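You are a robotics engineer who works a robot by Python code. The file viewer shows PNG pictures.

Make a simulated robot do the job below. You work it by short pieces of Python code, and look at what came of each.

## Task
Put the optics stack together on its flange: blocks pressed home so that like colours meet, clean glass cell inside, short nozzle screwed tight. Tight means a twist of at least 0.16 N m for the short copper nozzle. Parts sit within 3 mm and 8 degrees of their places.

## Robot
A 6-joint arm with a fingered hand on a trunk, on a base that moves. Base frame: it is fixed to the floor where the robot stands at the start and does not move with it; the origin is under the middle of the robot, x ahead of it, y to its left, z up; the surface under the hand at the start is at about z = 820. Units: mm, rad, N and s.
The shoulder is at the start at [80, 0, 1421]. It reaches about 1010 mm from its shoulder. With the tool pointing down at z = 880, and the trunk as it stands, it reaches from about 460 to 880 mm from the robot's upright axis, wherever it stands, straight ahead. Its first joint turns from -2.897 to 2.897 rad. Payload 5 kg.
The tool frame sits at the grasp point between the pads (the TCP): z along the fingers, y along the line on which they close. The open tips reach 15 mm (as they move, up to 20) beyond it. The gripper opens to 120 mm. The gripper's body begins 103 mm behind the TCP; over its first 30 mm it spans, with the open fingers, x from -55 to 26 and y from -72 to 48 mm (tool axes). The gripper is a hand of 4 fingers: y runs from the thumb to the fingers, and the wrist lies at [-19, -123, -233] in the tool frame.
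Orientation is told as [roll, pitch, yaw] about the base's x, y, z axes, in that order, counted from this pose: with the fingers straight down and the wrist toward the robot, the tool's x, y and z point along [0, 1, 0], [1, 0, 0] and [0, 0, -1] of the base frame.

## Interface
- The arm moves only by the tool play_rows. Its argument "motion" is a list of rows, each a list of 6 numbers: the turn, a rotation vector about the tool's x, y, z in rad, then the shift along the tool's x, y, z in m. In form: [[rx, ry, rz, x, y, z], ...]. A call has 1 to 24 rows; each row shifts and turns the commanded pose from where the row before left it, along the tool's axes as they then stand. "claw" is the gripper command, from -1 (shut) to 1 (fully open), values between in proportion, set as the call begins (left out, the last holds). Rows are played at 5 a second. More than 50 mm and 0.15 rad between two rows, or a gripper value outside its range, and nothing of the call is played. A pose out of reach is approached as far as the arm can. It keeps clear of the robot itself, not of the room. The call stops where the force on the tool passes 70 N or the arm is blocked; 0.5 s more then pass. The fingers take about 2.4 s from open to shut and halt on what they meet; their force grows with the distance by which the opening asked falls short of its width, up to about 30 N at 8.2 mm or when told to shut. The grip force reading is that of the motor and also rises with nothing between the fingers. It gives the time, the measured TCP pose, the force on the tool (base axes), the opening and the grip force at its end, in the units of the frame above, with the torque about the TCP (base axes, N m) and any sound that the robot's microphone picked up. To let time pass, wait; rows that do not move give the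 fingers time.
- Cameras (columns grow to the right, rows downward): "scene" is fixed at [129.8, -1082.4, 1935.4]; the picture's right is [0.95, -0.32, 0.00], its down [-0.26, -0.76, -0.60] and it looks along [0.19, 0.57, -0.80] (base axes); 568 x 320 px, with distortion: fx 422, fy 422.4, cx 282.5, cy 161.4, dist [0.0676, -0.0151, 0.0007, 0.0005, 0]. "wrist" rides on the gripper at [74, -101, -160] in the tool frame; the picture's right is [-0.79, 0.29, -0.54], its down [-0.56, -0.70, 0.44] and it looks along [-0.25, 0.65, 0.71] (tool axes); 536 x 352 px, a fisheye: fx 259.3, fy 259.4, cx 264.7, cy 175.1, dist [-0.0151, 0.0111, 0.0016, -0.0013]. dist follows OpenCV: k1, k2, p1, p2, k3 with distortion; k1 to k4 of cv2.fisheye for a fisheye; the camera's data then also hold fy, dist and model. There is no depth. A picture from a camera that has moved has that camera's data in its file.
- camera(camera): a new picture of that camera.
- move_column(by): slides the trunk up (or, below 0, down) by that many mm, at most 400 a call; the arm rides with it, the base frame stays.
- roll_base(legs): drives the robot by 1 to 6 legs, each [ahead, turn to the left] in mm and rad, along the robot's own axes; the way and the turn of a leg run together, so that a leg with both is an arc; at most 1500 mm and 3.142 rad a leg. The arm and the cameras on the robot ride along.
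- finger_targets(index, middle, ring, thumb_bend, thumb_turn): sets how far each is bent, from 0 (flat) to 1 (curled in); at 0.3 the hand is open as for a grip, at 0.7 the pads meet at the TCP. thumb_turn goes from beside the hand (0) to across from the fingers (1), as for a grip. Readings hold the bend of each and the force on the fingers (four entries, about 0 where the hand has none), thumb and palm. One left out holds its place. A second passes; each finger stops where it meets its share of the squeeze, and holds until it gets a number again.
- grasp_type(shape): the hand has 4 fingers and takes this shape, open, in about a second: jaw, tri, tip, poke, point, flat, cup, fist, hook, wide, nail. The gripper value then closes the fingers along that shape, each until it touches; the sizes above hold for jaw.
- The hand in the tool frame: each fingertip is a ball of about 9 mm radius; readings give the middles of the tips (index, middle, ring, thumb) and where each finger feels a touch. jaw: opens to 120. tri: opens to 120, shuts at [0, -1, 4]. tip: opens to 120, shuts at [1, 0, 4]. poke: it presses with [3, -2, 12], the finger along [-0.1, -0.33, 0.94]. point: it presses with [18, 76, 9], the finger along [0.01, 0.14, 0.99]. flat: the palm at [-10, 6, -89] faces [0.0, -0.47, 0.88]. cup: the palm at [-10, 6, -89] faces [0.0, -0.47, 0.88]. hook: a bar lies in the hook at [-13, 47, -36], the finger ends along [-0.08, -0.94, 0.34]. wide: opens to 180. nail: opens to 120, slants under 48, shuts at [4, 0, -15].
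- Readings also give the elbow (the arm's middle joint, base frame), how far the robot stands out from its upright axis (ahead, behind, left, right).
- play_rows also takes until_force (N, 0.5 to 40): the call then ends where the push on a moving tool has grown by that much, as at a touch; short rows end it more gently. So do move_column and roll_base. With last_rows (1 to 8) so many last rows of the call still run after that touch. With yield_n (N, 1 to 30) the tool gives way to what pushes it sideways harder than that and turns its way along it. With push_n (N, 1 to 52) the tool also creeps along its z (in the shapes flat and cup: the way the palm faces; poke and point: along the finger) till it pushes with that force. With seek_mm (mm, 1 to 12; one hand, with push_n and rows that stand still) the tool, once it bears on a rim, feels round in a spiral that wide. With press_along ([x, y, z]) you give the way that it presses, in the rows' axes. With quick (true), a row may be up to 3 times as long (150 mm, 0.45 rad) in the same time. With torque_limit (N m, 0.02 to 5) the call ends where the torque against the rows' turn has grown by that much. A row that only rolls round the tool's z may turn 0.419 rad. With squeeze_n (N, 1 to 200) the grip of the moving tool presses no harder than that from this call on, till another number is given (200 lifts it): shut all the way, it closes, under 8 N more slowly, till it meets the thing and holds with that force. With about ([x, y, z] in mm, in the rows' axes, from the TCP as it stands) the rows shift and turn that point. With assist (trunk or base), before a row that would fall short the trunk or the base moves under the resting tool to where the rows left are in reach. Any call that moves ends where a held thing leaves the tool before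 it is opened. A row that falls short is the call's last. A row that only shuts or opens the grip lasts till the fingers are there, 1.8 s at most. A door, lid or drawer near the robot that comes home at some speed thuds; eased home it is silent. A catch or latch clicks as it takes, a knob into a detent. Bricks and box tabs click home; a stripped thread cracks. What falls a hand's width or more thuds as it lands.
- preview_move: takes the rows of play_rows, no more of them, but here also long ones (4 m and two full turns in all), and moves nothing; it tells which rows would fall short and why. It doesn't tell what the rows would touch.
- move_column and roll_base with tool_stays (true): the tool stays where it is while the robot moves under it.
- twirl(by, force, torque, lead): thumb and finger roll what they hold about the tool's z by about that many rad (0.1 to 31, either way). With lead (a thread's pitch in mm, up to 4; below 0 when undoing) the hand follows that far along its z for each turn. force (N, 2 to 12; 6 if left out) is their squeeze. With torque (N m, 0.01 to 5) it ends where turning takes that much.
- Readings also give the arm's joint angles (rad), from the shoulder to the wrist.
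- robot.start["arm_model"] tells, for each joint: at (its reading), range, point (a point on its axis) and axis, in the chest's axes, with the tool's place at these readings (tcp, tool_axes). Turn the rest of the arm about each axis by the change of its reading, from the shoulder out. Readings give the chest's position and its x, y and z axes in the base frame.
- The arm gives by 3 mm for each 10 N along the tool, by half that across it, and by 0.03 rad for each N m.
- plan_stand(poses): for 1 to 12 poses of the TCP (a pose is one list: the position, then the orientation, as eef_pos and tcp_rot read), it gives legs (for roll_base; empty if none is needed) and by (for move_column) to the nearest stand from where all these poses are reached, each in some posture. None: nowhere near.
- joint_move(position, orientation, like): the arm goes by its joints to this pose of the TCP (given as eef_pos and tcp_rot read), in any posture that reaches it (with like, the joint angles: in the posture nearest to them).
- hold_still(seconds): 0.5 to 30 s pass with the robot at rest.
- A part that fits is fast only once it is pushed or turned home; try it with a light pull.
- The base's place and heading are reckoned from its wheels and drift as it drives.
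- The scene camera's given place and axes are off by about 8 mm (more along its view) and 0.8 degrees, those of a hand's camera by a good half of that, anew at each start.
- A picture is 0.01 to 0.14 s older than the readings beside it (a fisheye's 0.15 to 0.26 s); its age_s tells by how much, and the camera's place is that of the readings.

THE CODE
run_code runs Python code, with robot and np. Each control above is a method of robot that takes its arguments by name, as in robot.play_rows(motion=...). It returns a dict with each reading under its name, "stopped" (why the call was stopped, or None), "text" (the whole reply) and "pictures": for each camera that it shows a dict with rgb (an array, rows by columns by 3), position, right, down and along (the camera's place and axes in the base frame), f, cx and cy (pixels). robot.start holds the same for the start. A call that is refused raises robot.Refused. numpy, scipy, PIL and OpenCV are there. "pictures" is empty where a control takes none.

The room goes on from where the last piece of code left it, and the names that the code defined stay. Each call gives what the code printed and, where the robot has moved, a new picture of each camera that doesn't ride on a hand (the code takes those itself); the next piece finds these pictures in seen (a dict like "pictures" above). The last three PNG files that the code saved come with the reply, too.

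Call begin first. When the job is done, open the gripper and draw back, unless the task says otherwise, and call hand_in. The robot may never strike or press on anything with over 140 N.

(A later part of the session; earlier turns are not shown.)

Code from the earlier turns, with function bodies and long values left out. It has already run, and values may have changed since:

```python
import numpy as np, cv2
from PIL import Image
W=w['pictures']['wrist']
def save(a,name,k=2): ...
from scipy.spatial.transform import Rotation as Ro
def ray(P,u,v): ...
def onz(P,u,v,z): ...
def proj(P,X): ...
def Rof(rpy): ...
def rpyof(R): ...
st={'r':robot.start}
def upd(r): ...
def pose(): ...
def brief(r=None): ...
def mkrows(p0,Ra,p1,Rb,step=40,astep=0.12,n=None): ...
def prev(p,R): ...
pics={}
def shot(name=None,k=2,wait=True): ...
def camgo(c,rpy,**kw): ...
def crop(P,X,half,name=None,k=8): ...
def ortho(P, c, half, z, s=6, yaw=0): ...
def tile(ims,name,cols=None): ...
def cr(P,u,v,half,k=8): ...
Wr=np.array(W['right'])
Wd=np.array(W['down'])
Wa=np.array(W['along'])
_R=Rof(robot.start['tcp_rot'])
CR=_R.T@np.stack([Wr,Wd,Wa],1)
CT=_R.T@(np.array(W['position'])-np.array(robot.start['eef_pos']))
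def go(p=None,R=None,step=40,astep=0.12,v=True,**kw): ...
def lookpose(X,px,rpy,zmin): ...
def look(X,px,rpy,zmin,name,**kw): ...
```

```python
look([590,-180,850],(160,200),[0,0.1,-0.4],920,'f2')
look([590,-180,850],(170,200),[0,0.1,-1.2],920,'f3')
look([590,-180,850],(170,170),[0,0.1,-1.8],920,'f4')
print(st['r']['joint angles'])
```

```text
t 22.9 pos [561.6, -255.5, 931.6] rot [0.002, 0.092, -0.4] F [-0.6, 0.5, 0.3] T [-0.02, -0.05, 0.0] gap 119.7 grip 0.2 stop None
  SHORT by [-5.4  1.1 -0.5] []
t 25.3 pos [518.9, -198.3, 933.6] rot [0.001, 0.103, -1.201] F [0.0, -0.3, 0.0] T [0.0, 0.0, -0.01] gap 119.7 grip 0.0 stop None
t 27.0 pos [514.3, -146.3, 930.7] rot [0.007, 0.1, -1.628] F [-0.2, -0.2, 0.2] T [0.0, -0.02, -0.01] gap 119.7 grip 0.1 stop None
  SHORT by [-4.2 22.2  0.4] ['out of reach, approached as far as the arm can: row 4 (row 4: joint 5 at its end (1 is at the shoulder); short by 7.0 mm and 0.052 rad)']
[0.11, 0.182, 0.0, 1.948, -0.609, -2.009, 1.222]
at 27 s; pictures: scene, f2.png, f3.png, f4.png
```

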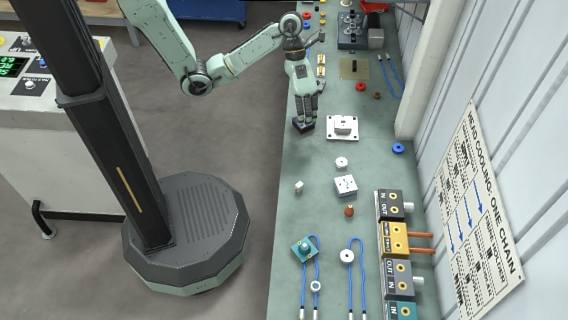

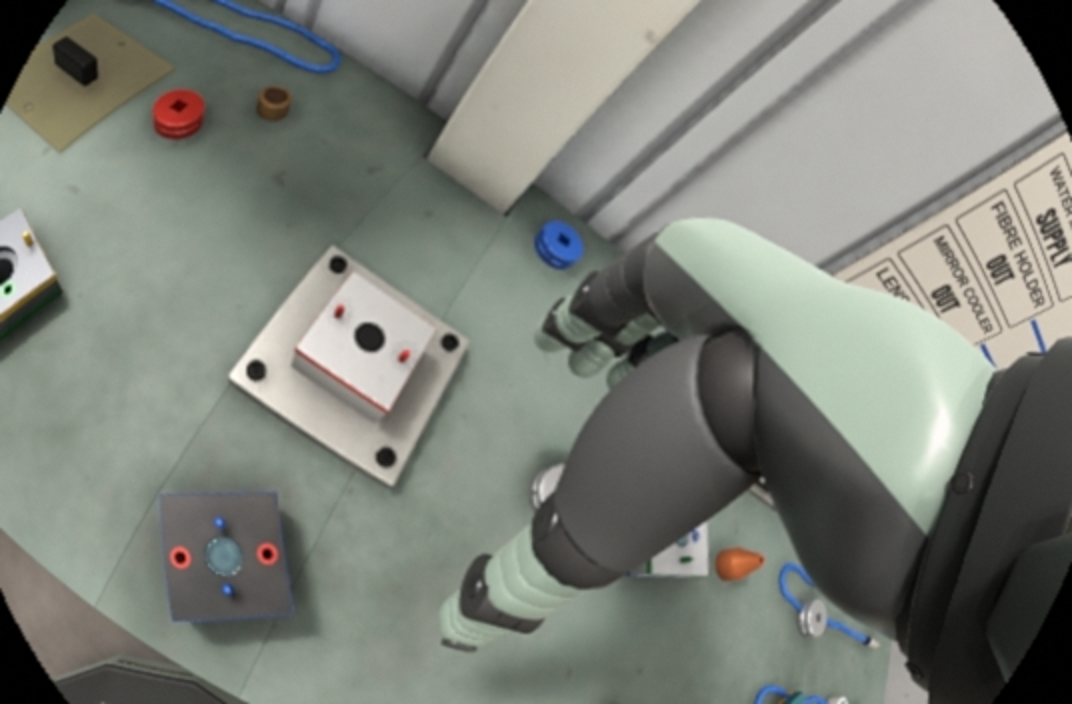

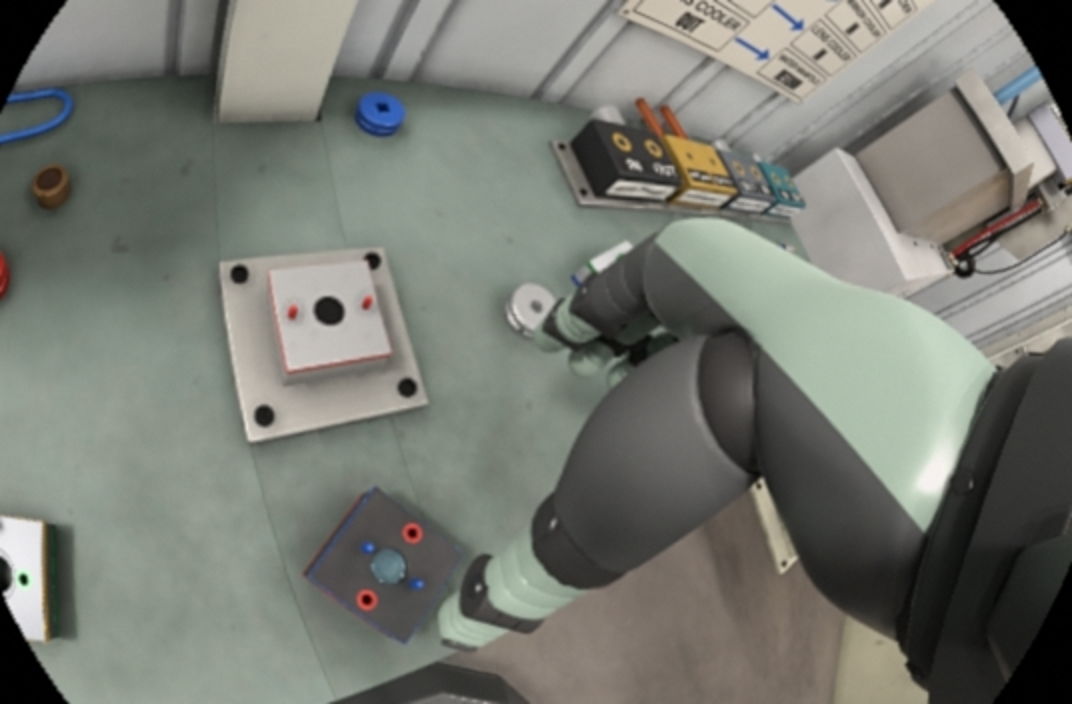

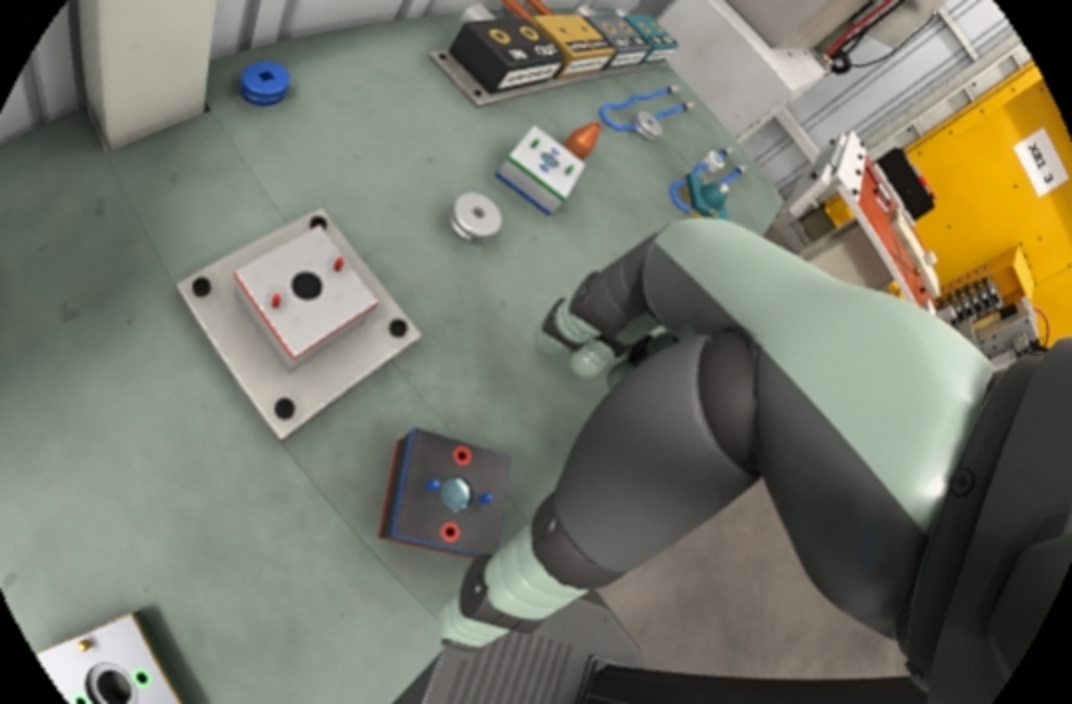

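```python
look([590,-180,850],(170,120),[0,0.0,-0.6],920,'f5')
look([600,-100,850],(170,200),[0,0.3,0.2],960,'f6')
look([630,25,845],(150,200),[0,0.1,0.3],900,'g1')
print(st['r']['joint angles'])
look([630,25,845],(170,200),[0,0.1,-0.7],900,'g2')
print(st['r']['joint angles'])
```

```text
t 29.6 pos [437.6, -229.5, 924.0] rot [-0.002, -0.003, -0.597] F [0.8, 0.5, -0.9] T [0.03, -0.03, 0.0] gap 119.7 grip 0.0 stop None
t 32.1 pos [614.4, -170.3, 984.9] rot [0.004, 0.312, 0.201] F [0.0, 0.1, -0.8] T [0.0, 0.02, -0.02] gap 119.7 grip 0.0 stop None
t 33.9 pos [663.5, -58.9, 911.8] rot [0.002, 0.104, 0.302] F [-0.4, 0.5, 0.2] T [0.01, -0.02, 0.0] gap 119.7 grip 0.0 stop None
[0.215, 0.365, 0.0, 1.621, 0.262, -1.506, -0.468]
t 36.6 pos [583.1, -28.4, 910.4] rot [0.008, 0.098, -0.702] F [0.3, 0.6, 1.3] T [-0.05, -0.02, -0.02] gap 119.7 grip 0.1 stop None
[-0.047, 0.145, 0.0, 1.93, -0.36, -1.648, 0.642]
at 37 s; pictures: scene, f6.png, g1.png, g2.png
```

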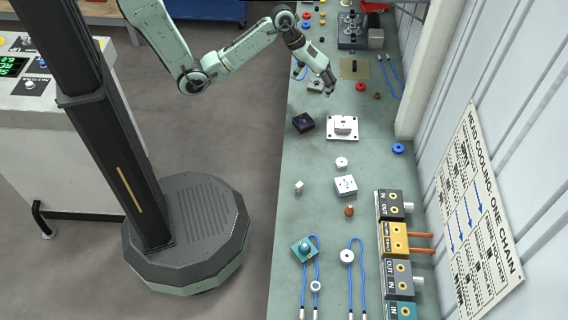

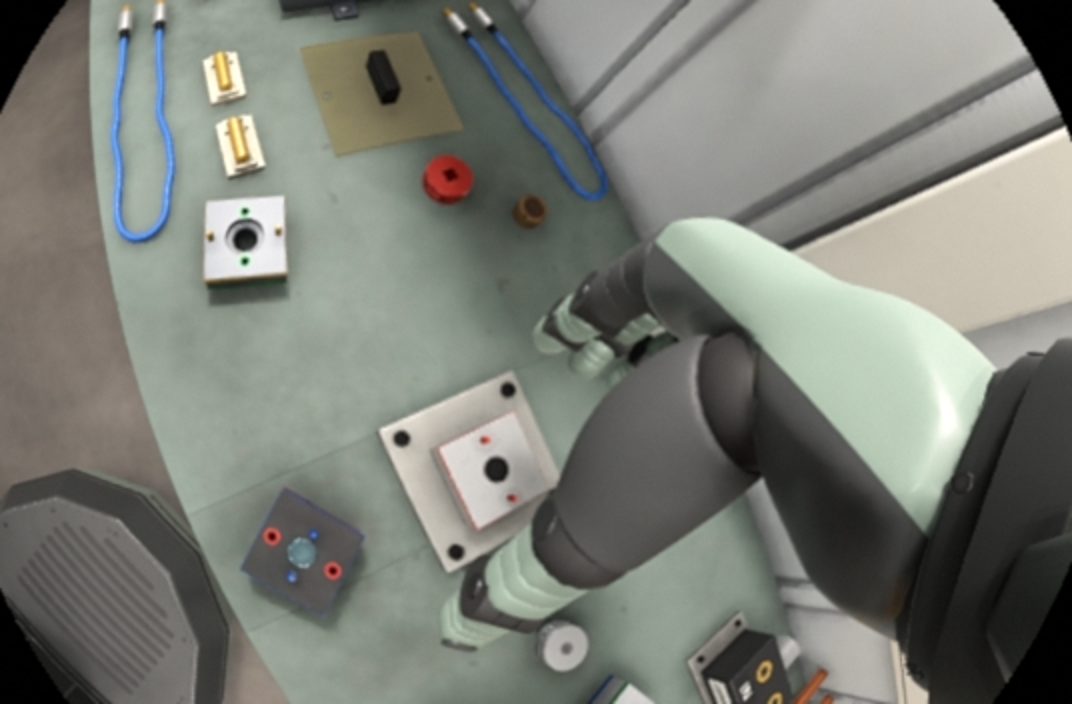

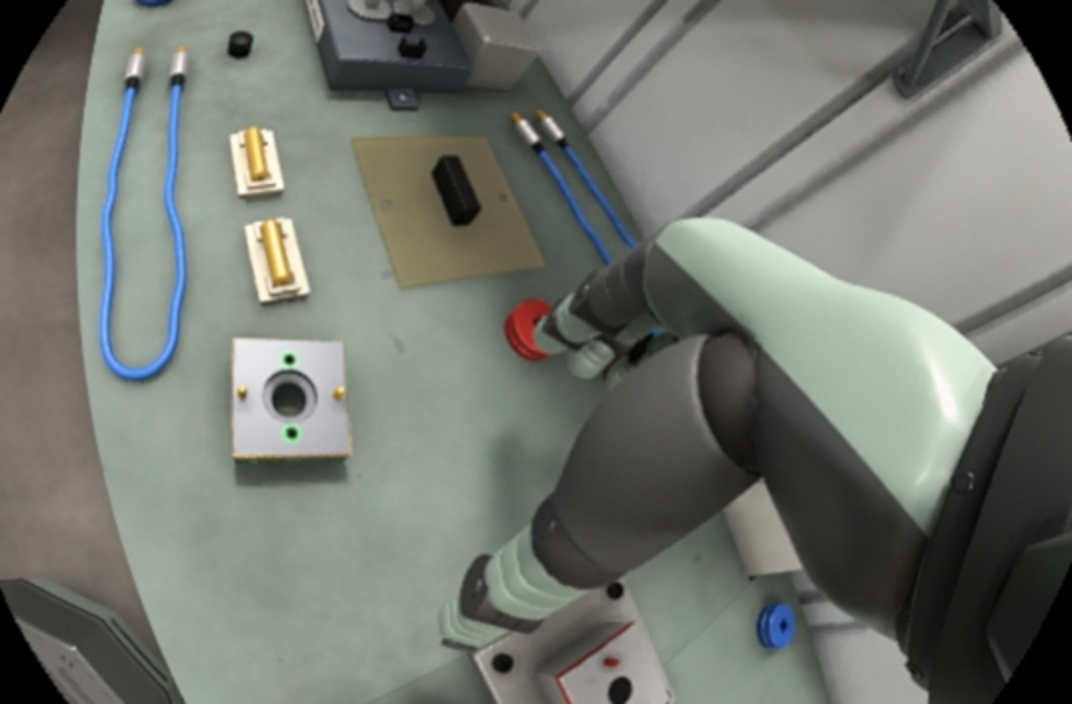

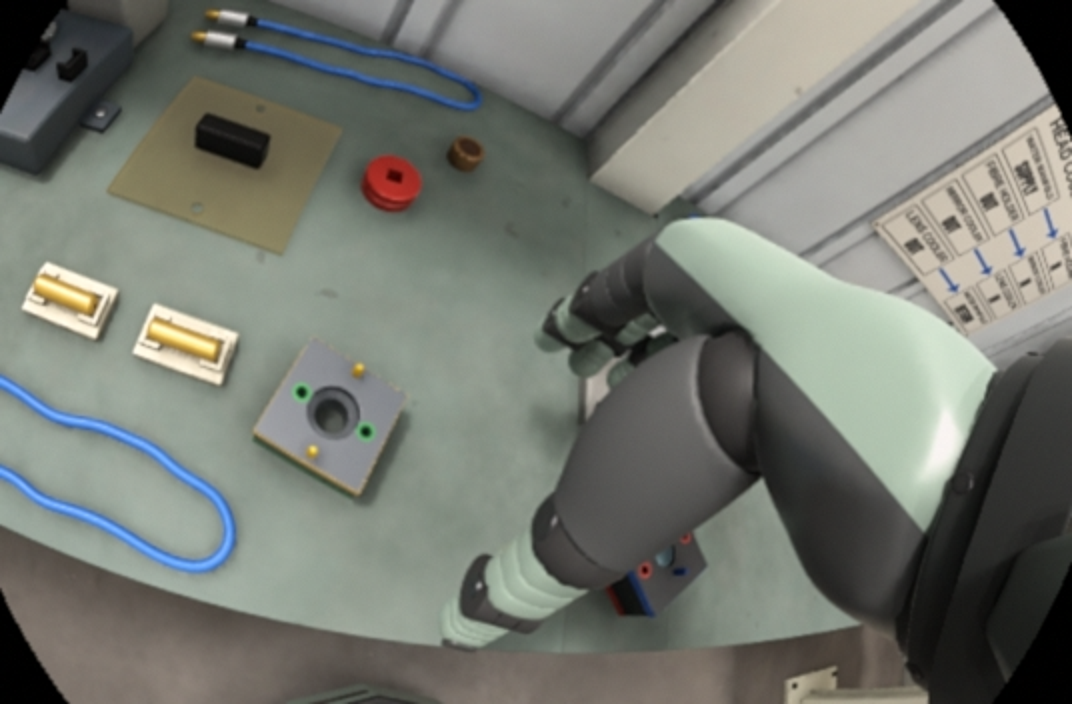

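```python
from scipy.optimize import least_squares, minimize
W['tp']=np.array(robot.start['eef_pos']); W['tR']=Rof(robot.start['tcp_rot']); pics['W']=W
obs0={'v1':dict(rA=(204,557),rB=(286,553),fc=(390,331),s1=(364,240),s2=(483,323),s3=(408,450),s4=(276,362)),
'f1':dict(rA=(139,403),rB=(202,461),fc=(421,373),s2=(493,435),s3=(364,481),s4=(315,336),gA=(200,104),gB=(189,142)),
'f2':dict(rA=(180,557),rB=(267,553),fc=(369,337),s1=(338,264),s2=(450,342),s3=(386,457),s4=(256,370)),
'f3':dict(rA=(367,599),rB=(412,533),fc=(329,310),s1=(239,274),s3=(407,387),s4=(264,415)),
'f4':dict(rA=(450,532),rB=(462,455),fc=(306,286),s1=(201,287),s3=(398,328),s4=(285,408),gB=(142,678)),
'f6':dict(rA=(272,536),rB=(333,571),fc=(496,469),s1=(508,389),s3=(456,552),s4=(402,438),gA=(245,211),gB=(245,261)),
'g1':dict(gA=(289,359),gB=(292,433),s4=(502,663)),
'g2':dict(gA=(302,392),gB=(366,431)),
'W':dict(gA=(185,526),gB=(207,580)),
'v2':dict(bA=(359,350),bB=(411,365),fc=(69,129),s2=(165,133),s3=(76,237)),
'w1':dict(bA=(254,482),bB=(313,484)),
'w2':dict(bA=(252,380),bB=(295,422),fc=(137,65),s3=(88,152),s2=(207,118),s4=(76,73)),
'v3':dict(yA=(267,519),yB=(343,485)),'t1':dict(yA=(259,521),yB=(335,484)),'t3':dict(yA=(201,378),yB=(284,367))}
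obs={k:{n:(np.array(p)+0.5)/2-0.5 for n,p in d.items()} for k,d in obs0.items()}
def cal(P,x=None):
    x=HE if x is None else x
    Q=dict(P); M=np.stack([P['right'],P['down'],P['along']],1)
    Q['position']=np.array(P['position'])+M@x[3:6]
    M2=M@Ro.from_rotvec(x[:3]).as_matrix()
    Q['right'],Q['down'],Q['along']=M2.T
    return Q
def tri(Ps,uvs):
    A=np.zeros((3,3));b=np.zeros(3)
    for P,uv in zip(Ps,uvs):
        d=ray(P,*uv); M=np.eye(3)-np.outer(d,d); A+=M; b+=M@np.array(P['position'])
    return np.linalg.solve(A,b)
def bundle(obs):
    names=sorted({n for d in obs.values() for n in d})
    X0=[tri([pics[k] for k in obs if n in obs[k]],[obs[k][n] for k in obs if n in obs[k]]) for n in names]
    def res(x):
        X=dict(zip(names,x[6:].reshape(-1,3))); r=[]
        for k,d in obs.items():
            Q=cal(pics[k],x[:6]); r.append((proj(Q,[X[n] for n in d])-np.array(list(d.values()))).ravel())
        r.append(x[:3]/0.01*0.3); r.append(x[3:6]/5*0.3)
        return np.concatenate(r)
    s=least_squares(res,np.r_[np.zeros(6),np.ravel(X0)],x_scale='jac')
    X=dict(zip(names,s.x[6:].reshape(-1,3)))
    print('HE',s.x[:6].round(4),'rms',np.sqrt(np.mean(s.fun**2)))
    print('sd',(np.sqrt(np.diag(np.linalg.inv(s.jac.T@s.jac)))[:6]*np.sqrt(np.mean(s.fun**2))).round(4))
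    for k,d in obs.items():
        e=proj(cal(pics[k],s.x[:6]),[X[n] for n in d])-np.array(list(d.values())); print(k,e.mean(0).round(2),e.std(0).round(2))
    for n in names: print(n,X[n].round(1))
    return s.x[:6],X
HE,PT=bundle(obs)
```

```text
HE [ 1.2000e-03  2.0000e-03  3.3000e-03  3.5510e-01 -2.9530e-01 -5.2869e+00] rms 0.5296677761523498
sd [0.0023 0.0026 0.0011 0.8234 0.8059 0.7635]
v1 [ 0.02 -0.14] [0.34 0.13]
f1 [-0.45 -0.81] [0.21 0.2 ]
f2 [1.26 0.25] [0.41 0.18]
f3 [0.13 1.05] [0.22 0.4 ]
f4 [-0.78 -0.42] [0.23 0.24]
f6 [-0.05  0.07] [0.14 0.17]
g1 [-0.02  0.41] [0.31 0.17]
g2 [-0.18  0.08] [0.1  0.21]
W [-0.03 -0.01] [0.22 0.22]
v2 [0.23 0.37] [0.18 0.17]
w1 [ 0.15 -0.45] [0.07 0.15]
w2 [-0.21 -0.11] [0.1  0.15]
v3 [-0.08 -0.12] [0.15 0.01]
t1 [0.23 0.06] [0.1 0.1]
t3 [-0.15 -0.01] [0.26 0.  ]
bA [ 544.3 -417.4  844.9]
bB [ 542.6 -447.8  843.1]
fc [ 634.1 -200.5  857.5]
gA [639.2  45.4 838.6]
gB [616.   15.9 838.6]
rA [ 506.  -122.6  851.2]
rB [ 515.2 -164.1  850.3]
s1 [ 689.3 -176.8  833.9]
s2 [ 657.3 -257.   831.2]
s3 [ 577.3 -223.7  831.5]
s4 [ 611.  -144.1  831.1]
yA [ 340.7 -569.1  831.7]
yB [ 354.1 -615.4  830.9]
at 37 s; pictures: none, as the robot has not moved
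```

```python
from scipy.ndimage import map_coordinates
def sample(P,X):
    uv=proj(P,X); im=P['rgb'].astype(float)
    return np.stack([map_coordinates(im[...,c],[uv[:,1],uv[:,0]],order=1,mode='nearest') for c in range(3)],1)
def radial(P,X,rmax,rmin=0,nr=None,search=2.0,nrm=None):
    # centre of a round mark lying level at height X[2]
    rs=np.arange(max(rmin,0.4),rmax+.01,0.4); an=np.arange(32)*2*np.pi/32
    off=np.stack([np.outer(rs,np.cos(an)),np.outer(rs,np.sin(an)),np.zeros((len(rs),32))],-1).reshape(-1,3)
    im=P['rgb'].astype(float)
    def f(c):
        uv=proj(P,off+np.array([c[0],c[1],X[2]]))
        s=np.stack([map_coordinates(im[...,k],[uv[:,1],uv[:,0]],order=1,mode='nearest') for k in range(3)],1).reshape(len(rs),32,3)
        return (s.var(1).sum(1)*rs).sum()
    g=np.arange(-search,search+.01,0.5) if search>0 else [0]
    c0=min(((X[0]+a,X[1]+b) for a in g for b in g),key=f)
    s=minimize(f,c0,method='Nelder-Mead',options=dict(xatol=0.02,fatol=1e9,initial_simplex=np.array(c0)+np.array([[0,0],[.4,0],[0,.4]])))
    return np.array([s.x[0],s.x[1],X[2]])
RM=dict(r=6.5,g=5.5,b=5.5,y=5.2,f=10,s=7)
obs2={}
for k,d in obs.items():
    Q=cal(pics[k]); obs2[k]={}
    for n,uv in d.items():
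        X=radial(Q,onz(Q,*uv,PT[n][2]),RM[n[0]],search=1); obs2[k][n]=proj(Q,X)[0]
def bundle2(obs,sp=0.5,sr=0.002,spx=0.15):
    names=sorted({n for d in obs.values() for n in d}); ks=list(obs)
    def camk(k,he,e):
        Q=cal(pics[k],he); Rr=Ro.from_rotvec(e[:3]).as_matrix(); tp=pics[k]['tp']
        Q['position']=tp+Rr@(Q['position']-tp)+e[3:]
        for a in('right','down','along'): Q[a]=Rr@Q[a]
        return Q
    nk=len(ks)
    def res(x):
        E=x[6:6+6*nk].reshape(-1,6); X=dict(zip(names,x[6+6*nk:].reshape(-1,3))); r=[]
        for k,e in zip(ks,E):
            d=obs[k]; w=np.array([0.5 if n[0]=='s' else 1 for n in d])[:,None]
            r.append((w*(proj(camk(k,x[:6],e),[X[n] for n in d])-np.array(list(d.values())))).ravel()/spx)
        r+= [E[:,:3].ravel()/sr,E[:,3:].ravel()/sp,x[:3]/0.005,x[3:6]/4]
        r.append([(X[a+'A'][2]-X[a+'B'][2])/0.1 for a in 'rgby' if a+'A' in X])
        r.append([(X['s1'][2]-X[s][2])/0.1 for s in('s2','s3','s4')])
        return np.concatenate(r)
    s=least_squares(res,np.r_[HE,np.zeros(6*nk),np.ravel([PT[n] for n in names])],x_scale='jac')
    E=s.x[6:6+6*nk].reshape(-1,6); X=dict(zip(names,s.x[6+6*nk:].reshape(-1,3)))
    print('HE',s.x[:6].round(4),'chi2',np.sum(s.fun**2),len(s.fun)-len(s.x))
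    print('sd',np.sqrt(np.diag(np.linalg.inv(s.jac.T@s.jac)))[:6].round(4))
    print('E rms',np.sqrt((E**2).mean(0)).round(4))
    for n in names: print(n,X[n].round(1))
    return s.x[:6],X,{k:camk(k,s.x[:6],e) for k,e in zip(ks,E)}
HE,PT,CQ=bundle2(obs2)
def axis(a):
    A,B=PT[a+'A'],PT[a+'B']; d=A-B; return (A+B)/2,np.arctan2(d[1],d[0]),np.linalg.norm(d[:2])
for a in 'rbgy': print(a,axis(a))
def grid(im,half,s,step=10):
    im=im.copy(); n=im.shape[0]
    for t in np.arange(-(half//step)*step,half+.1,step):
        q=int(round((t+half)*s)); c=(255,0,255) if t==0 else (255,255,0)
        for u in np.arange(-(half//step)*step,half+.1,step):
            cv2.drawMarker(im,(q,int(round((u+half)*s))),c if u else (255,0,255),cv2.MARKER_CROSS,6,1)
    return im
ims=[]
for k,a in(('f2','r'),('w1','b'),('g2','g'),('t1','y')):
    c,ang,_=axis(a); ims.append(grid(ortho(CQ[k],c,40,c[2],6,ang),40,6))
fy=np.arctan2(*(PT['s1']+PT['s4']-PT['s2']-PT['s3'])[[1,0]]); print('flange yaw',fy)
ims.append(grid(ortho(CQ['v1'],PT['fc'],40,PT['fc'][2],6,fy),40,6))
ims.append(grid(ortho(CQ['f3'],PT['fc'],40,PT['fc'][2],6,fy),40,6))
tile(ims,'a.png',3)
```

```text
HE [-9.0000e-04  1.2000e-03  3.3000e-03  5.2580e-01 -6.0690e-01 -4.5096e+00] chi2 47.31031523468624 106
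sd [0.0019 0.0021 0.0013 0.9481 0.7631 1.2032]
E rms [8.000e-04 4.000e-04 8.000e-04 4.067e-01 4.862e-01 2.768e-01]
bA [ 544.3 -417.7  844.9]
bB [ 542.2 -447.6  844.9]
fc [ 633.9 -200.8  857.5]
gA [639.   45.2 838.8]
gB [616.   15.8 838.8]
rA [ 506.1 -122.7  851. ]
rB [ 515.4 -163.9  851. ]
s1 [ 690.2 -177.8  831. ]
s2 [ 656.8 -257.2  831. ]
s3 [ 577.4 -223.8  831. ]
s4 [ 610.8 -144.3  831. ]
yA [ 340.7 -569.2  831.2]
yB [ 354.2 -615.6  831.2]
r (array([ 510.73877596, -143.28999794,  851.01156892]), np.float64(1.7913251218268933), np.float64(42.22337128235374))
b (array([ 543.21032337, -432.64756433,  844.87600825]), np.float64(1.5011141793928942), np.float64(30.024351072862462))
g (array([627.4858187 ,  30.50546009, 838.80969029]), np.float64(0.9072931656200229), np.float64(37.30123241867826))
y (array([ 347.42947171, -592.39775572,  831.17241593]), np.float64(1.8546951848577578), np.float64(48.34336051671953))
flange yaw 1.1724874559965008
at 37 s; pictures: a.png
```

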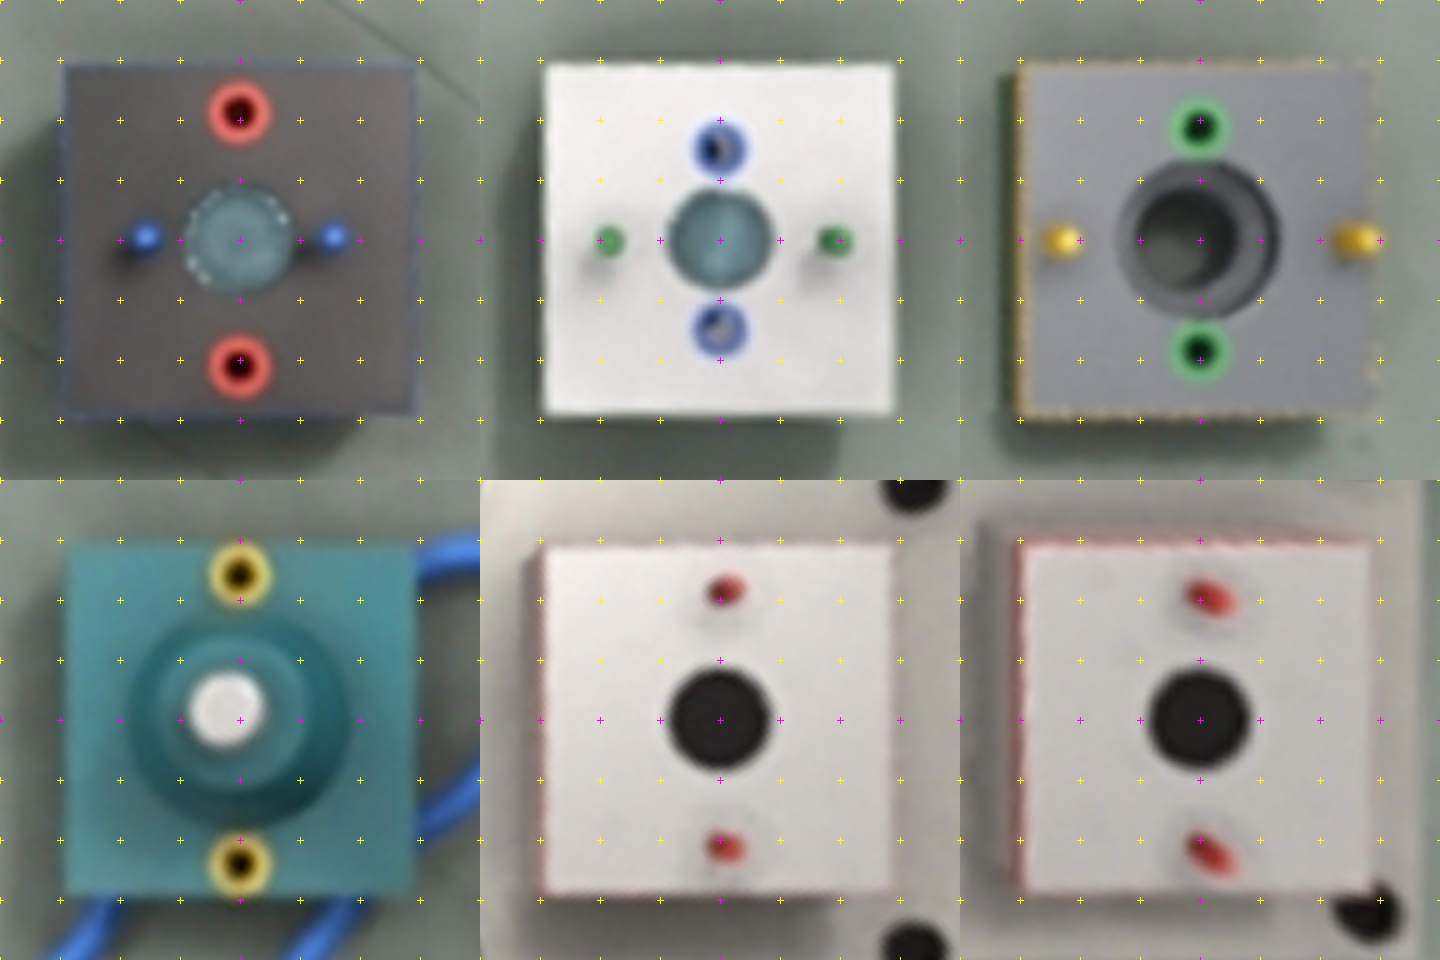

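```python
go([540,-130,930],[0,0,0.22])
def claw(c,n=2,**kw):
    r=upd(robot.play_rows(motion=[[0]*6]*n,claw=c,**kw)); return r
def fing(r=None):
    r=r or st['r']; print('gap',r['finger_gap'],'grip',r['grip_force'],'bend',r['bend'],'ff',r['finger forces'],'tips',r['fingertips'],[ (k,r[k]) for k in r if 'touch' in k])
for sh in ('tri','jaw'):
    upd(robot.grasp_type(shape=sh)); fing()
    for c in (0.4,0.0,-0.5):
        claw(c,6); fing()
        if c==0.0: shot('h_'+sh)
```

```text
t 39.0 pos [535.1, -130.6, 927.1] rot [-0.006, 0.002, 0.222] F [-0.5, -0.1, 0.8] T [0.0, -0.04, 0.01] gap 119.7 grip 0.1 stop None
  SHORT by [4.9 0.6 2.9] []
gap 118.4 grip 0.1 bend [0.31, 0.3, 0.92, 0.3, 0.97] ff [0.1, 0.1, 0.1, 0.0, 0.0, 0.0] tips [[11.1, 67.8, 4.7], [-10.9, 69.4, 5.3], [-33.3, -8.8, -59.9], [-0.5, -70.2, 1.6]] []
gap 84.1 grip 0.0 bend [0.42, 0.42, 0.95, 0.42, 0.99] ff [0.1, 0.1, 0.0, 0.0, 0.1, 0.1] tips [[11.2, 51.1, 4.2], [-11.4, 50.8, 5.0], [-33.0, -8.2, -65.0], [0.2, -51.9, 4.4]] []
gap 58.3 grip 0.1 bend [0.5, 0.5, 0.95, 0.51, 1.0] ff [0.1, 0.0, 0.0, 0.0, 0.0, 0.0] tips [[11.3, 38.8, 4.7], [-11.1, 39.0, 4.6], [-33.0, -8.2, -65.0], [-0.1, -39.8, 3.4]] []
gap 28.9 grip 0.1 bend [0.6, 0.6, 0.95, 0.6, 1.0] ff [0.1, 0.0, 0.0, 0.1, 0.0, 0.0] tips [[10.8, 23.7, 5.1], [-11.1, 24.0, 5.6], [-32.6, -7.6, -65.5], [0.5, -25.1, 2.8]] []
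gap 118.6 grip 0.0 bend [0.3, 0.31, 0.35, 0.3, 0.98] ff [0.0, 0.0, 0.0, 0.1, 0.0, 0.0] tips [[7.3, 67.5, 4.3], [-14.2, 67.3, 4.0], [-36.1, 61.8, 2.2], [0.2, -69.3, 2.5]] []
gap 84.0 grip 0.1 bend [0.42, 0.42, 0.42, 0.42, 0.99] ff [0.1, 0.1, 0.0, 0.1, 0.0, 0.1] tips [[7.6, 50.9, 4.7], [-14.3, 51.0, 5.1], [-34.7, 51.3, -0.1], [-0.2, -52.0, 2.7]] []
gap 59.5 grip 0.1 bend [0.5, 0.5, 0.5, 0.5, 1.0] ff [0.0, 0.1, 0.0, 0.0, 0.0, 0.0] tips [[7.5, 38.9, 6.1], [-14.1, 39.1, 5.0], [-34.8, 40.0, -0.5], [-0.3, -39.8, 2.9]] []
gap 29.7 grip 0.0 bend [0.6, 0.6, 0.6, 0.6, 1.0] ff [0.1, 0.1, 0.1, 0.1, 0.0, 0.0] tips [[7.7, 24.8, 5.5], [-13.6, 24.5, 5.3], [-36.0, 24.8, -0.7], [-0.2, -25.4, 3.4]] []
at 55 s; pictures: scene, h_tri.png, h_jaw.png
```

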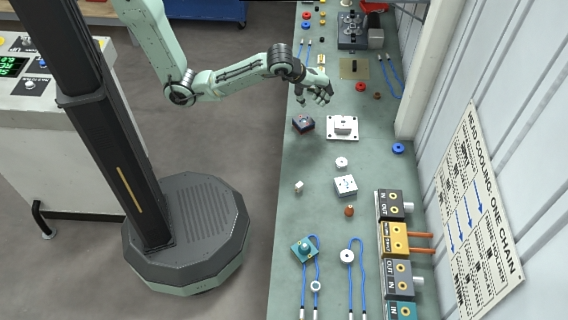

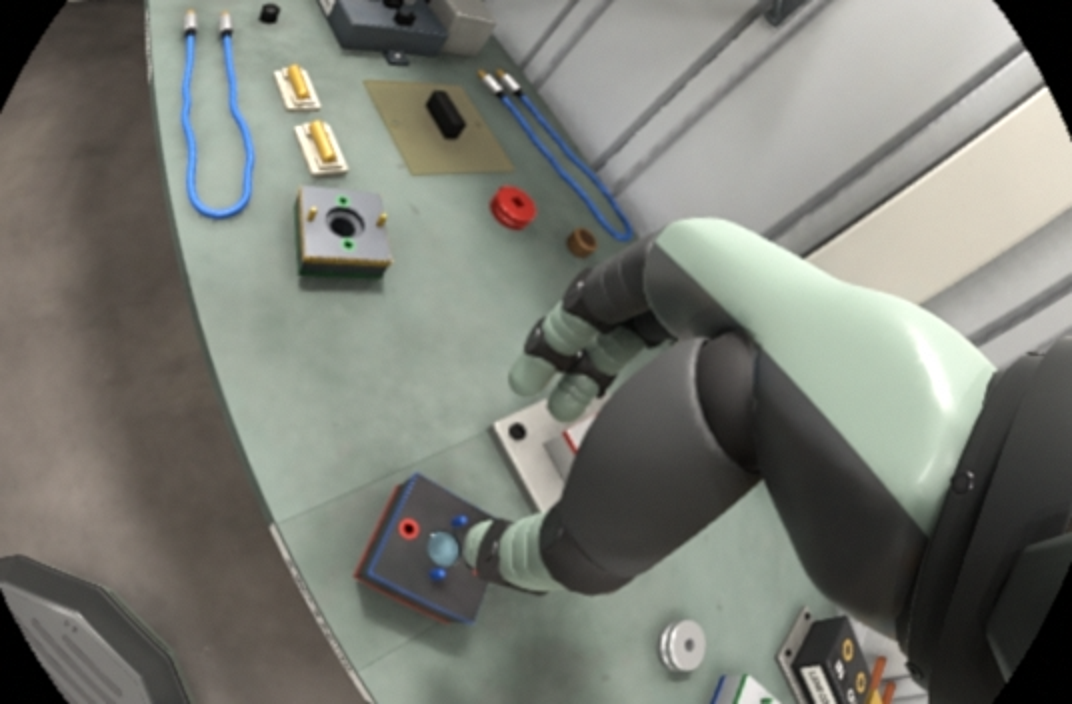

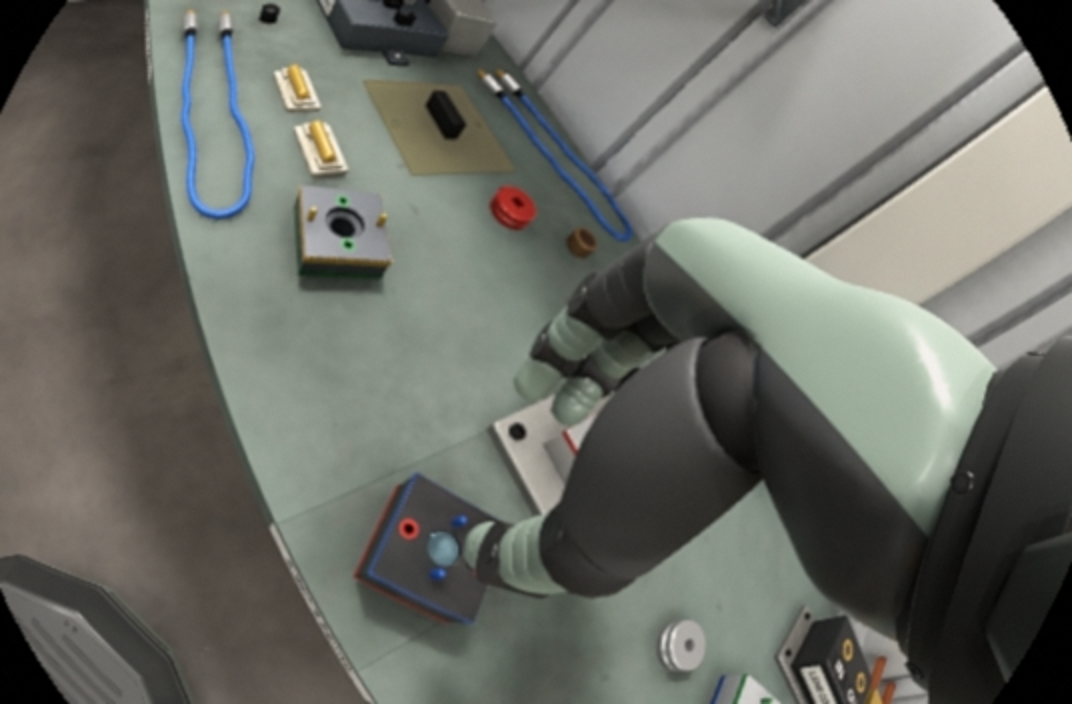

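```python
def err(p,R):
    p1,R1=pose(); return np.array(p)-p1, Ro.from_matrix(R@R1.T).as_rotvec()
def fine(p,R,tol=0.5,atol=0.004,n=4,v=True,**kw):
    R=(np.array(R) if np.shape(R)==(3,3) else Rof(R)); p=np.array(p,float)
    for i in range(n):
        e,a=err(p,R)
        if np.linalg.norm(e)<tol and np.linalg.norm(a)<atol: break
        r=go(p,R,v=False,**kw)
        if r['stopped']: print('STOP',r['stopped']); break
        upd(robot.hold_still(seconds=0.5))
        if v: e,a=err(p,R); print('  err',e.round(1),a.round(4))
    brief()
upd(robot.grasp_type(shape='tri')); claw(0.45,4)
c,ang,_=axis('r'); yawD=ang-np.pi/2
fine([c[0],c[1],890],[0,0,yawD])
P=shot('d1'); Q=cal(P)
A=radial(Q,PT['rA'],6.5); print(A,PT['rA'])
```

```text
err [-0.4 -2.1 -3.7] [-0.0022  0.0005  0.0035]
  err [0.8 1.7 1.3] [-0.0034  0.0013 -0.0075]
  err [-1.1 -0.5 -0.1] [ 0.0079 -0.0034  0.0025]
  err [-0.7 -0.7  0.6] [-0.002  -0.0004  0.0035]
t 62.9 pos [511.4, -142.6, 889.4] rot [0.002, 0.0, 0.217] F [-0.3, 0.6, 0.2] T [0.0, 0.0, -0.02] gap 86.8 grip 0.1 stop None
[ 506.10446052 -120.89498174  851.00902782] [ 506.12068672 -122.68959692  851.00902782]
at 63 s; pictures: scene, d1.png
```

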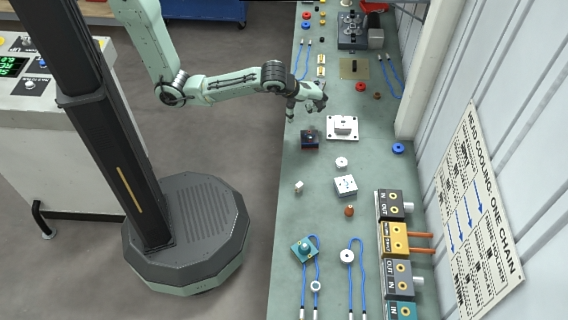

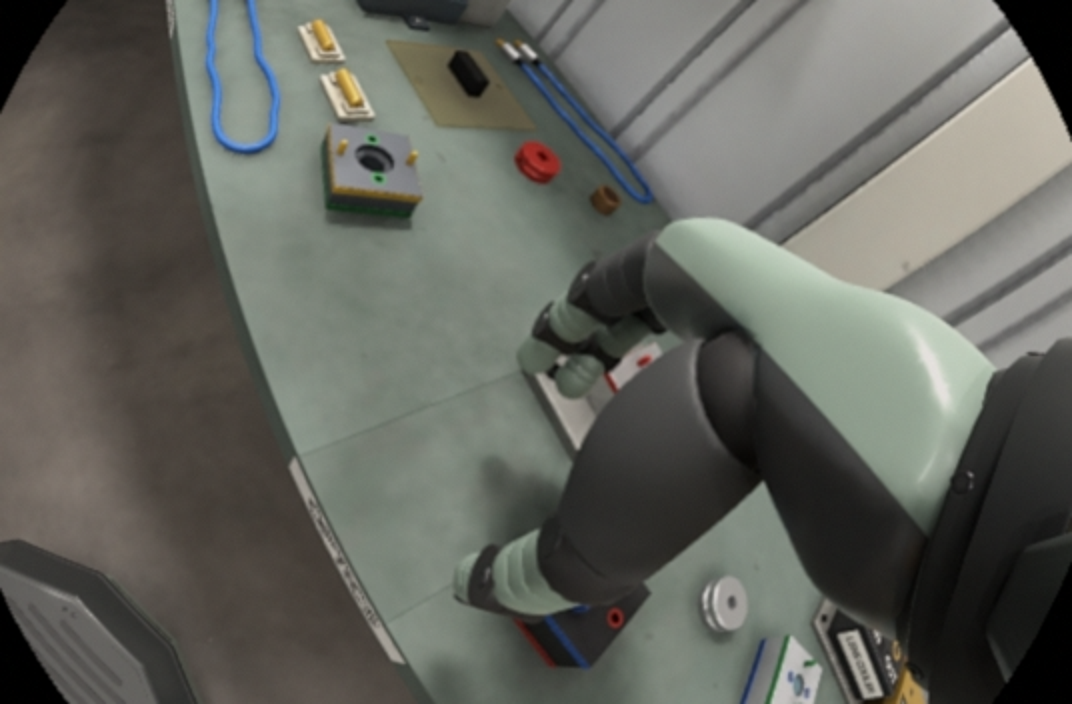

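```python
CMD=list(pose())
def sync(g=1.0):
    p,R=pose(); CMD[0]=CMD[0]+g*(p-CMD[0]); CMD[1]=Ro.from_rotvec(g*Ro.from_matrix(R@CMD[1].T).as_rotvec()).as_matrix()@CMD[1]
def dev():
    p,R=pose(); return (p-CMD[0]).round(1),Ro.from_matrix(R@CMD[1].T).as_rotvec().round(4)
def extra(r):
    return [l for l in r['text'].split('\n') if l.split(':')[0] not in ('clock','eef_pos','tcp_rot','contact_force','torque','finger_gap','grip_force','shape','bend','finger forces','fingertips','joint angles','elbow','trunk travel left (down, up)','robot x, y, heading','stands out','chest position','chest axes')]
def mv(p=None,R=None,step=40,astep=0.12,v=True,g=0.0,**kw):
    p=CMD[0].copy() if p is None else np.array(p,float); R=CMD[1].copy() if R is None else (np.array(R) if np.shape(R)==(3,3) else Rof(R))
    rows=mkrows(CMD[0],CMD[1],p,R,step,astep); bad=False
    for i in range(0,len(rows),24):
        r=upd(robot.play_rows(motion=rows[i:i+24],**kw))
        if r['stopped'] or 'out of reach' in r['text']: bad=True; break
    CMD[0],CMD[1]=p,R
    if v or bad: brief(); print('   dev',*dev(),extra(r))
    if bad: sync()
    elif g: sync(g)
    return r
def rel(d,**kw): return mv(CMD[0]+np.array(d,float),**kw)
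mv([c[0],c[1],868],[0,0,yawD],step=10)
mv([c[0],c[1],844],[0,0,yawD],step=8,until_force=6)
upd(robot.hold_still(seconds=0.5)); print(dev())
P=shot('d2',wait=False)
```

```text
t 64.4 pos [509.3, -141.8, 869.6] rot [0.002, -0.001, 0.226] F [-0.1, 0.1, -0.1] T [0.0, -0.04, 0.02] gap 86.8 grip 0.0 stop None
   dev [-1.4  1.5  1.6] [ 0.0022 -0.0005  0.0055] ["joints allow a turn about the tool's z of: [2.094, -1.047]"]
t 65.7 pos [511.5, -141.7, 844.9] rot [0.004, -0.001, 0.226] F [-0.2, 0.2, 0.0] T [0.01, -0.02, -0.01] gap 86.8 grip 0.1 stop None
   dev [0.8 1.6 0.9] [ 0.0041 -0.0001  0.0055] ["joints allow a turn about the tool's z of: [2.094, -1.222]"]
(array([0.9, 1.5, 1.3]), array([ 0.0022, -0.0005,  0.0055]))
at 66 s; pictures: scene, d2.png
```

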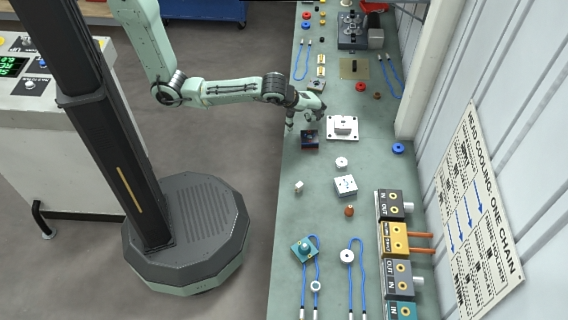

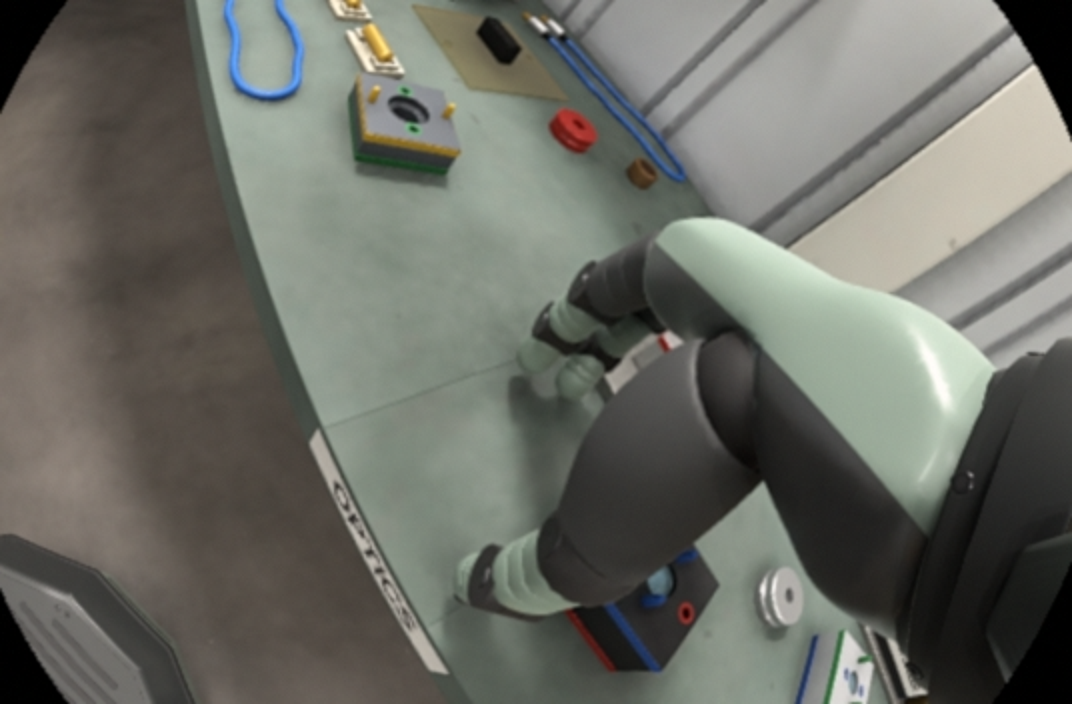

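```python
print(onz(cal(pics['d2']),686/2,613/2,851).round(1), onz(cal(pics['d1']),615/2,618/2,851).round(1))
mv([c[0],c[1],925],step=20)
def look(X,px,rpy,zmin,name,**kw):
    p,R=lookpose(X,px,rpy,zmin)
    mv(p,R,**kw); return shot(name,2)
look([540,-210,850],(160,210),[0,0.1,-0.3],915,'d3')
```

```text
[ 500.1 -241.8  851. ] [ 498.9 -241.9  851. ]
t 67.6 pos [509.5, -141.4, 925.1] rot [0.002, -0.003, 0.225] F [-0.7, 0.9, -0.4] T [-0.01, 0.0, -0.02] gap 86.8 grip 0.0 stop None
   dev [-1.2  1.9  0.1] [ 0.0026 -0.0025  0.0045] ["joints allow a turn about the tool's z of: [1.745, -0.873]"]
t 69.1 pos [523.7, -284.2, 925.7] rot [0.01, 0.106, -0.302] F [0.7, 0.1, 0.7] T [0.02, 0.0, -0.02] gap 86.8 grip 0.1 stop None
   dev [-1.9  1.1  0.6] [ 0.0113  0.0028 -0.003 ] ["joints allow a turn about the tool's z of: [1.571, -1.222]"]
at 70 s; pictures: scene, d3.png
```

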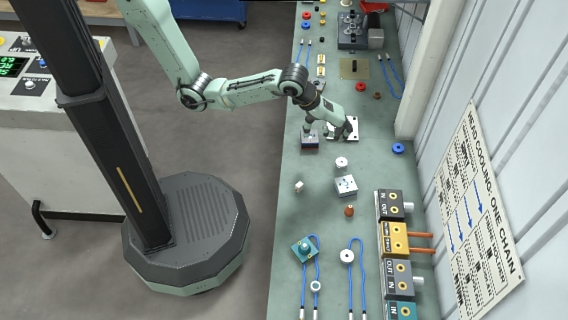

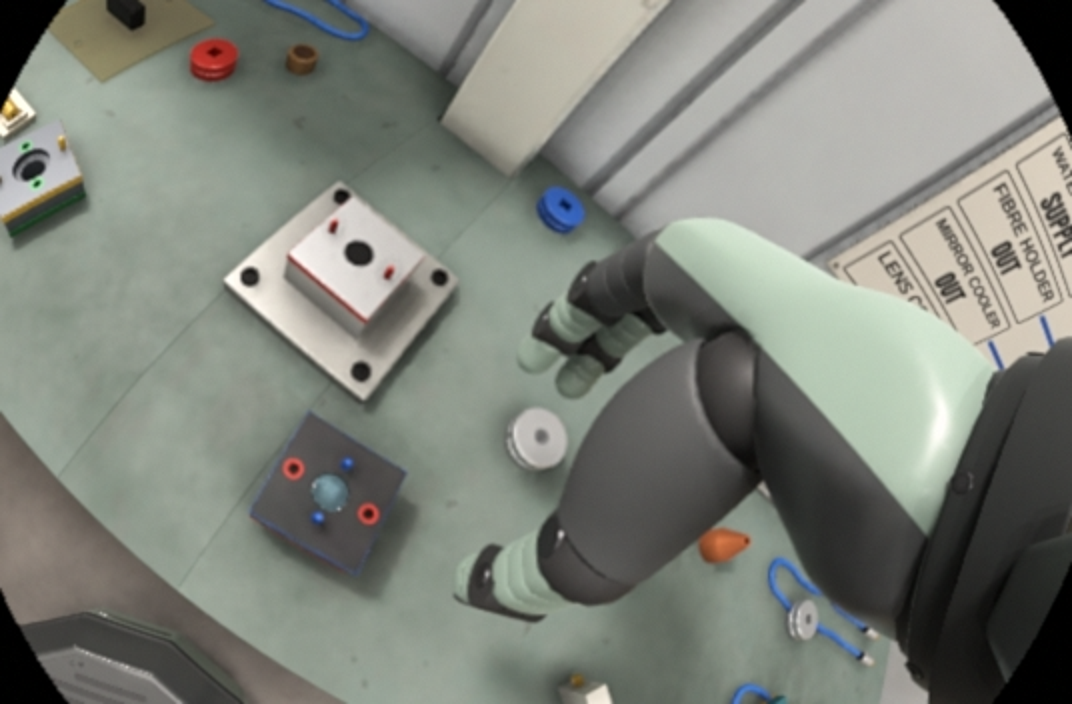

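```python
def px2(u,v): return (u+.5)/2-.5,(v+.5)/2-.5
def pair(Q,a,b,z,rm):
    A=radial(Q,onz(Q,*px2(*a),z),rm,search=1); B=radial(Q,onz(Q,*px2(*b),z),rm,search=1); d=A-B
    return (A+B)/2,np.arctan2(d[1],d[0]),np.linalg.norm(d)
def sq(c,ang,z,h=29):
    u=np.array([np.cos(ang),np.sin(ang),0]); w=np.array([-np.sin(ang),np.cos(ang),0]); c=np.array([c[0],c[1],z])
    cs=[c+h*(u+w),c+h*(u-w),c-h*(u+w),c-h*(u-w)]
    return np.concatenate([np.linspace(cs[i],cs[(i+1)%4],8,endpoint=False) for i in range(4)]+[cs[:1]])
def overlay(Q,curves,name,box=(170,130,370,330),k=5):
    im=np.array(Image.fromarray(Q['rgb']).crop(box).resize(((box[2]-box[0])*k,(box[3]-box[1])*k),Image.BICUBIC))
    for X in curves:
        uv=(proj(Q,X)-np.array(box[:2])+.5)*k-.5
        for p in uv: cv2.circle(im,(int(round(p[0])),int(round(p[1]))),1,(255,0,255),-1)
    if name: Image.fromarray(im).save(name)
    return im
def circ(c,r,n=16):
    a=np.arange(n)*2*np.pi/n; return np.array(c,float)+np.stack([r*np.cos(a),r*np.sin(a),0*a],1)
Q=cal(pics['d3'])
print('fc',radial(Q,PT['fc'],10)-PT['fc'])
cD,aD,L=pair(Q,(293,468),(368,514),851,6.5); print(cD,aD,L)
yawD=aD-np.pi/2
mv([cD[0],cD[1],885],[0,0,yawD],g=0.4)
Q=cal(shot('d4')); print(dev())
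overlay(Q,[sq(cD,aD,851),sq(cD,aD,821)],'a.png',box=(170,150,390,350))
```

```text
fc [ 1.17847023 -0.39050217  0.        ]
[ 505.06352256 -220.28528555  851.        ] 1.2814529638398084 42.161374330493224
t 70.4 pos [500.7, -219.4, 887.1] rot [-0.002, -0.002, -0.283] F [0.0, 0.8, 0.5] T [0.02, -0.03, 0.02] gap 86.9 grip 0.0 stop None
   dev [-4.4  0.9  2.1] [-0.0025 -0.0014  0.0063] ["joints allow a turn about the tool's z of: [1.745, -1.396]"]
(array([-0.7, -0.3,  0.7]), array([ 0.0048, -0.0006,  0.0028]))
at 71 s; pictures: scene, d4.png, a.png
```

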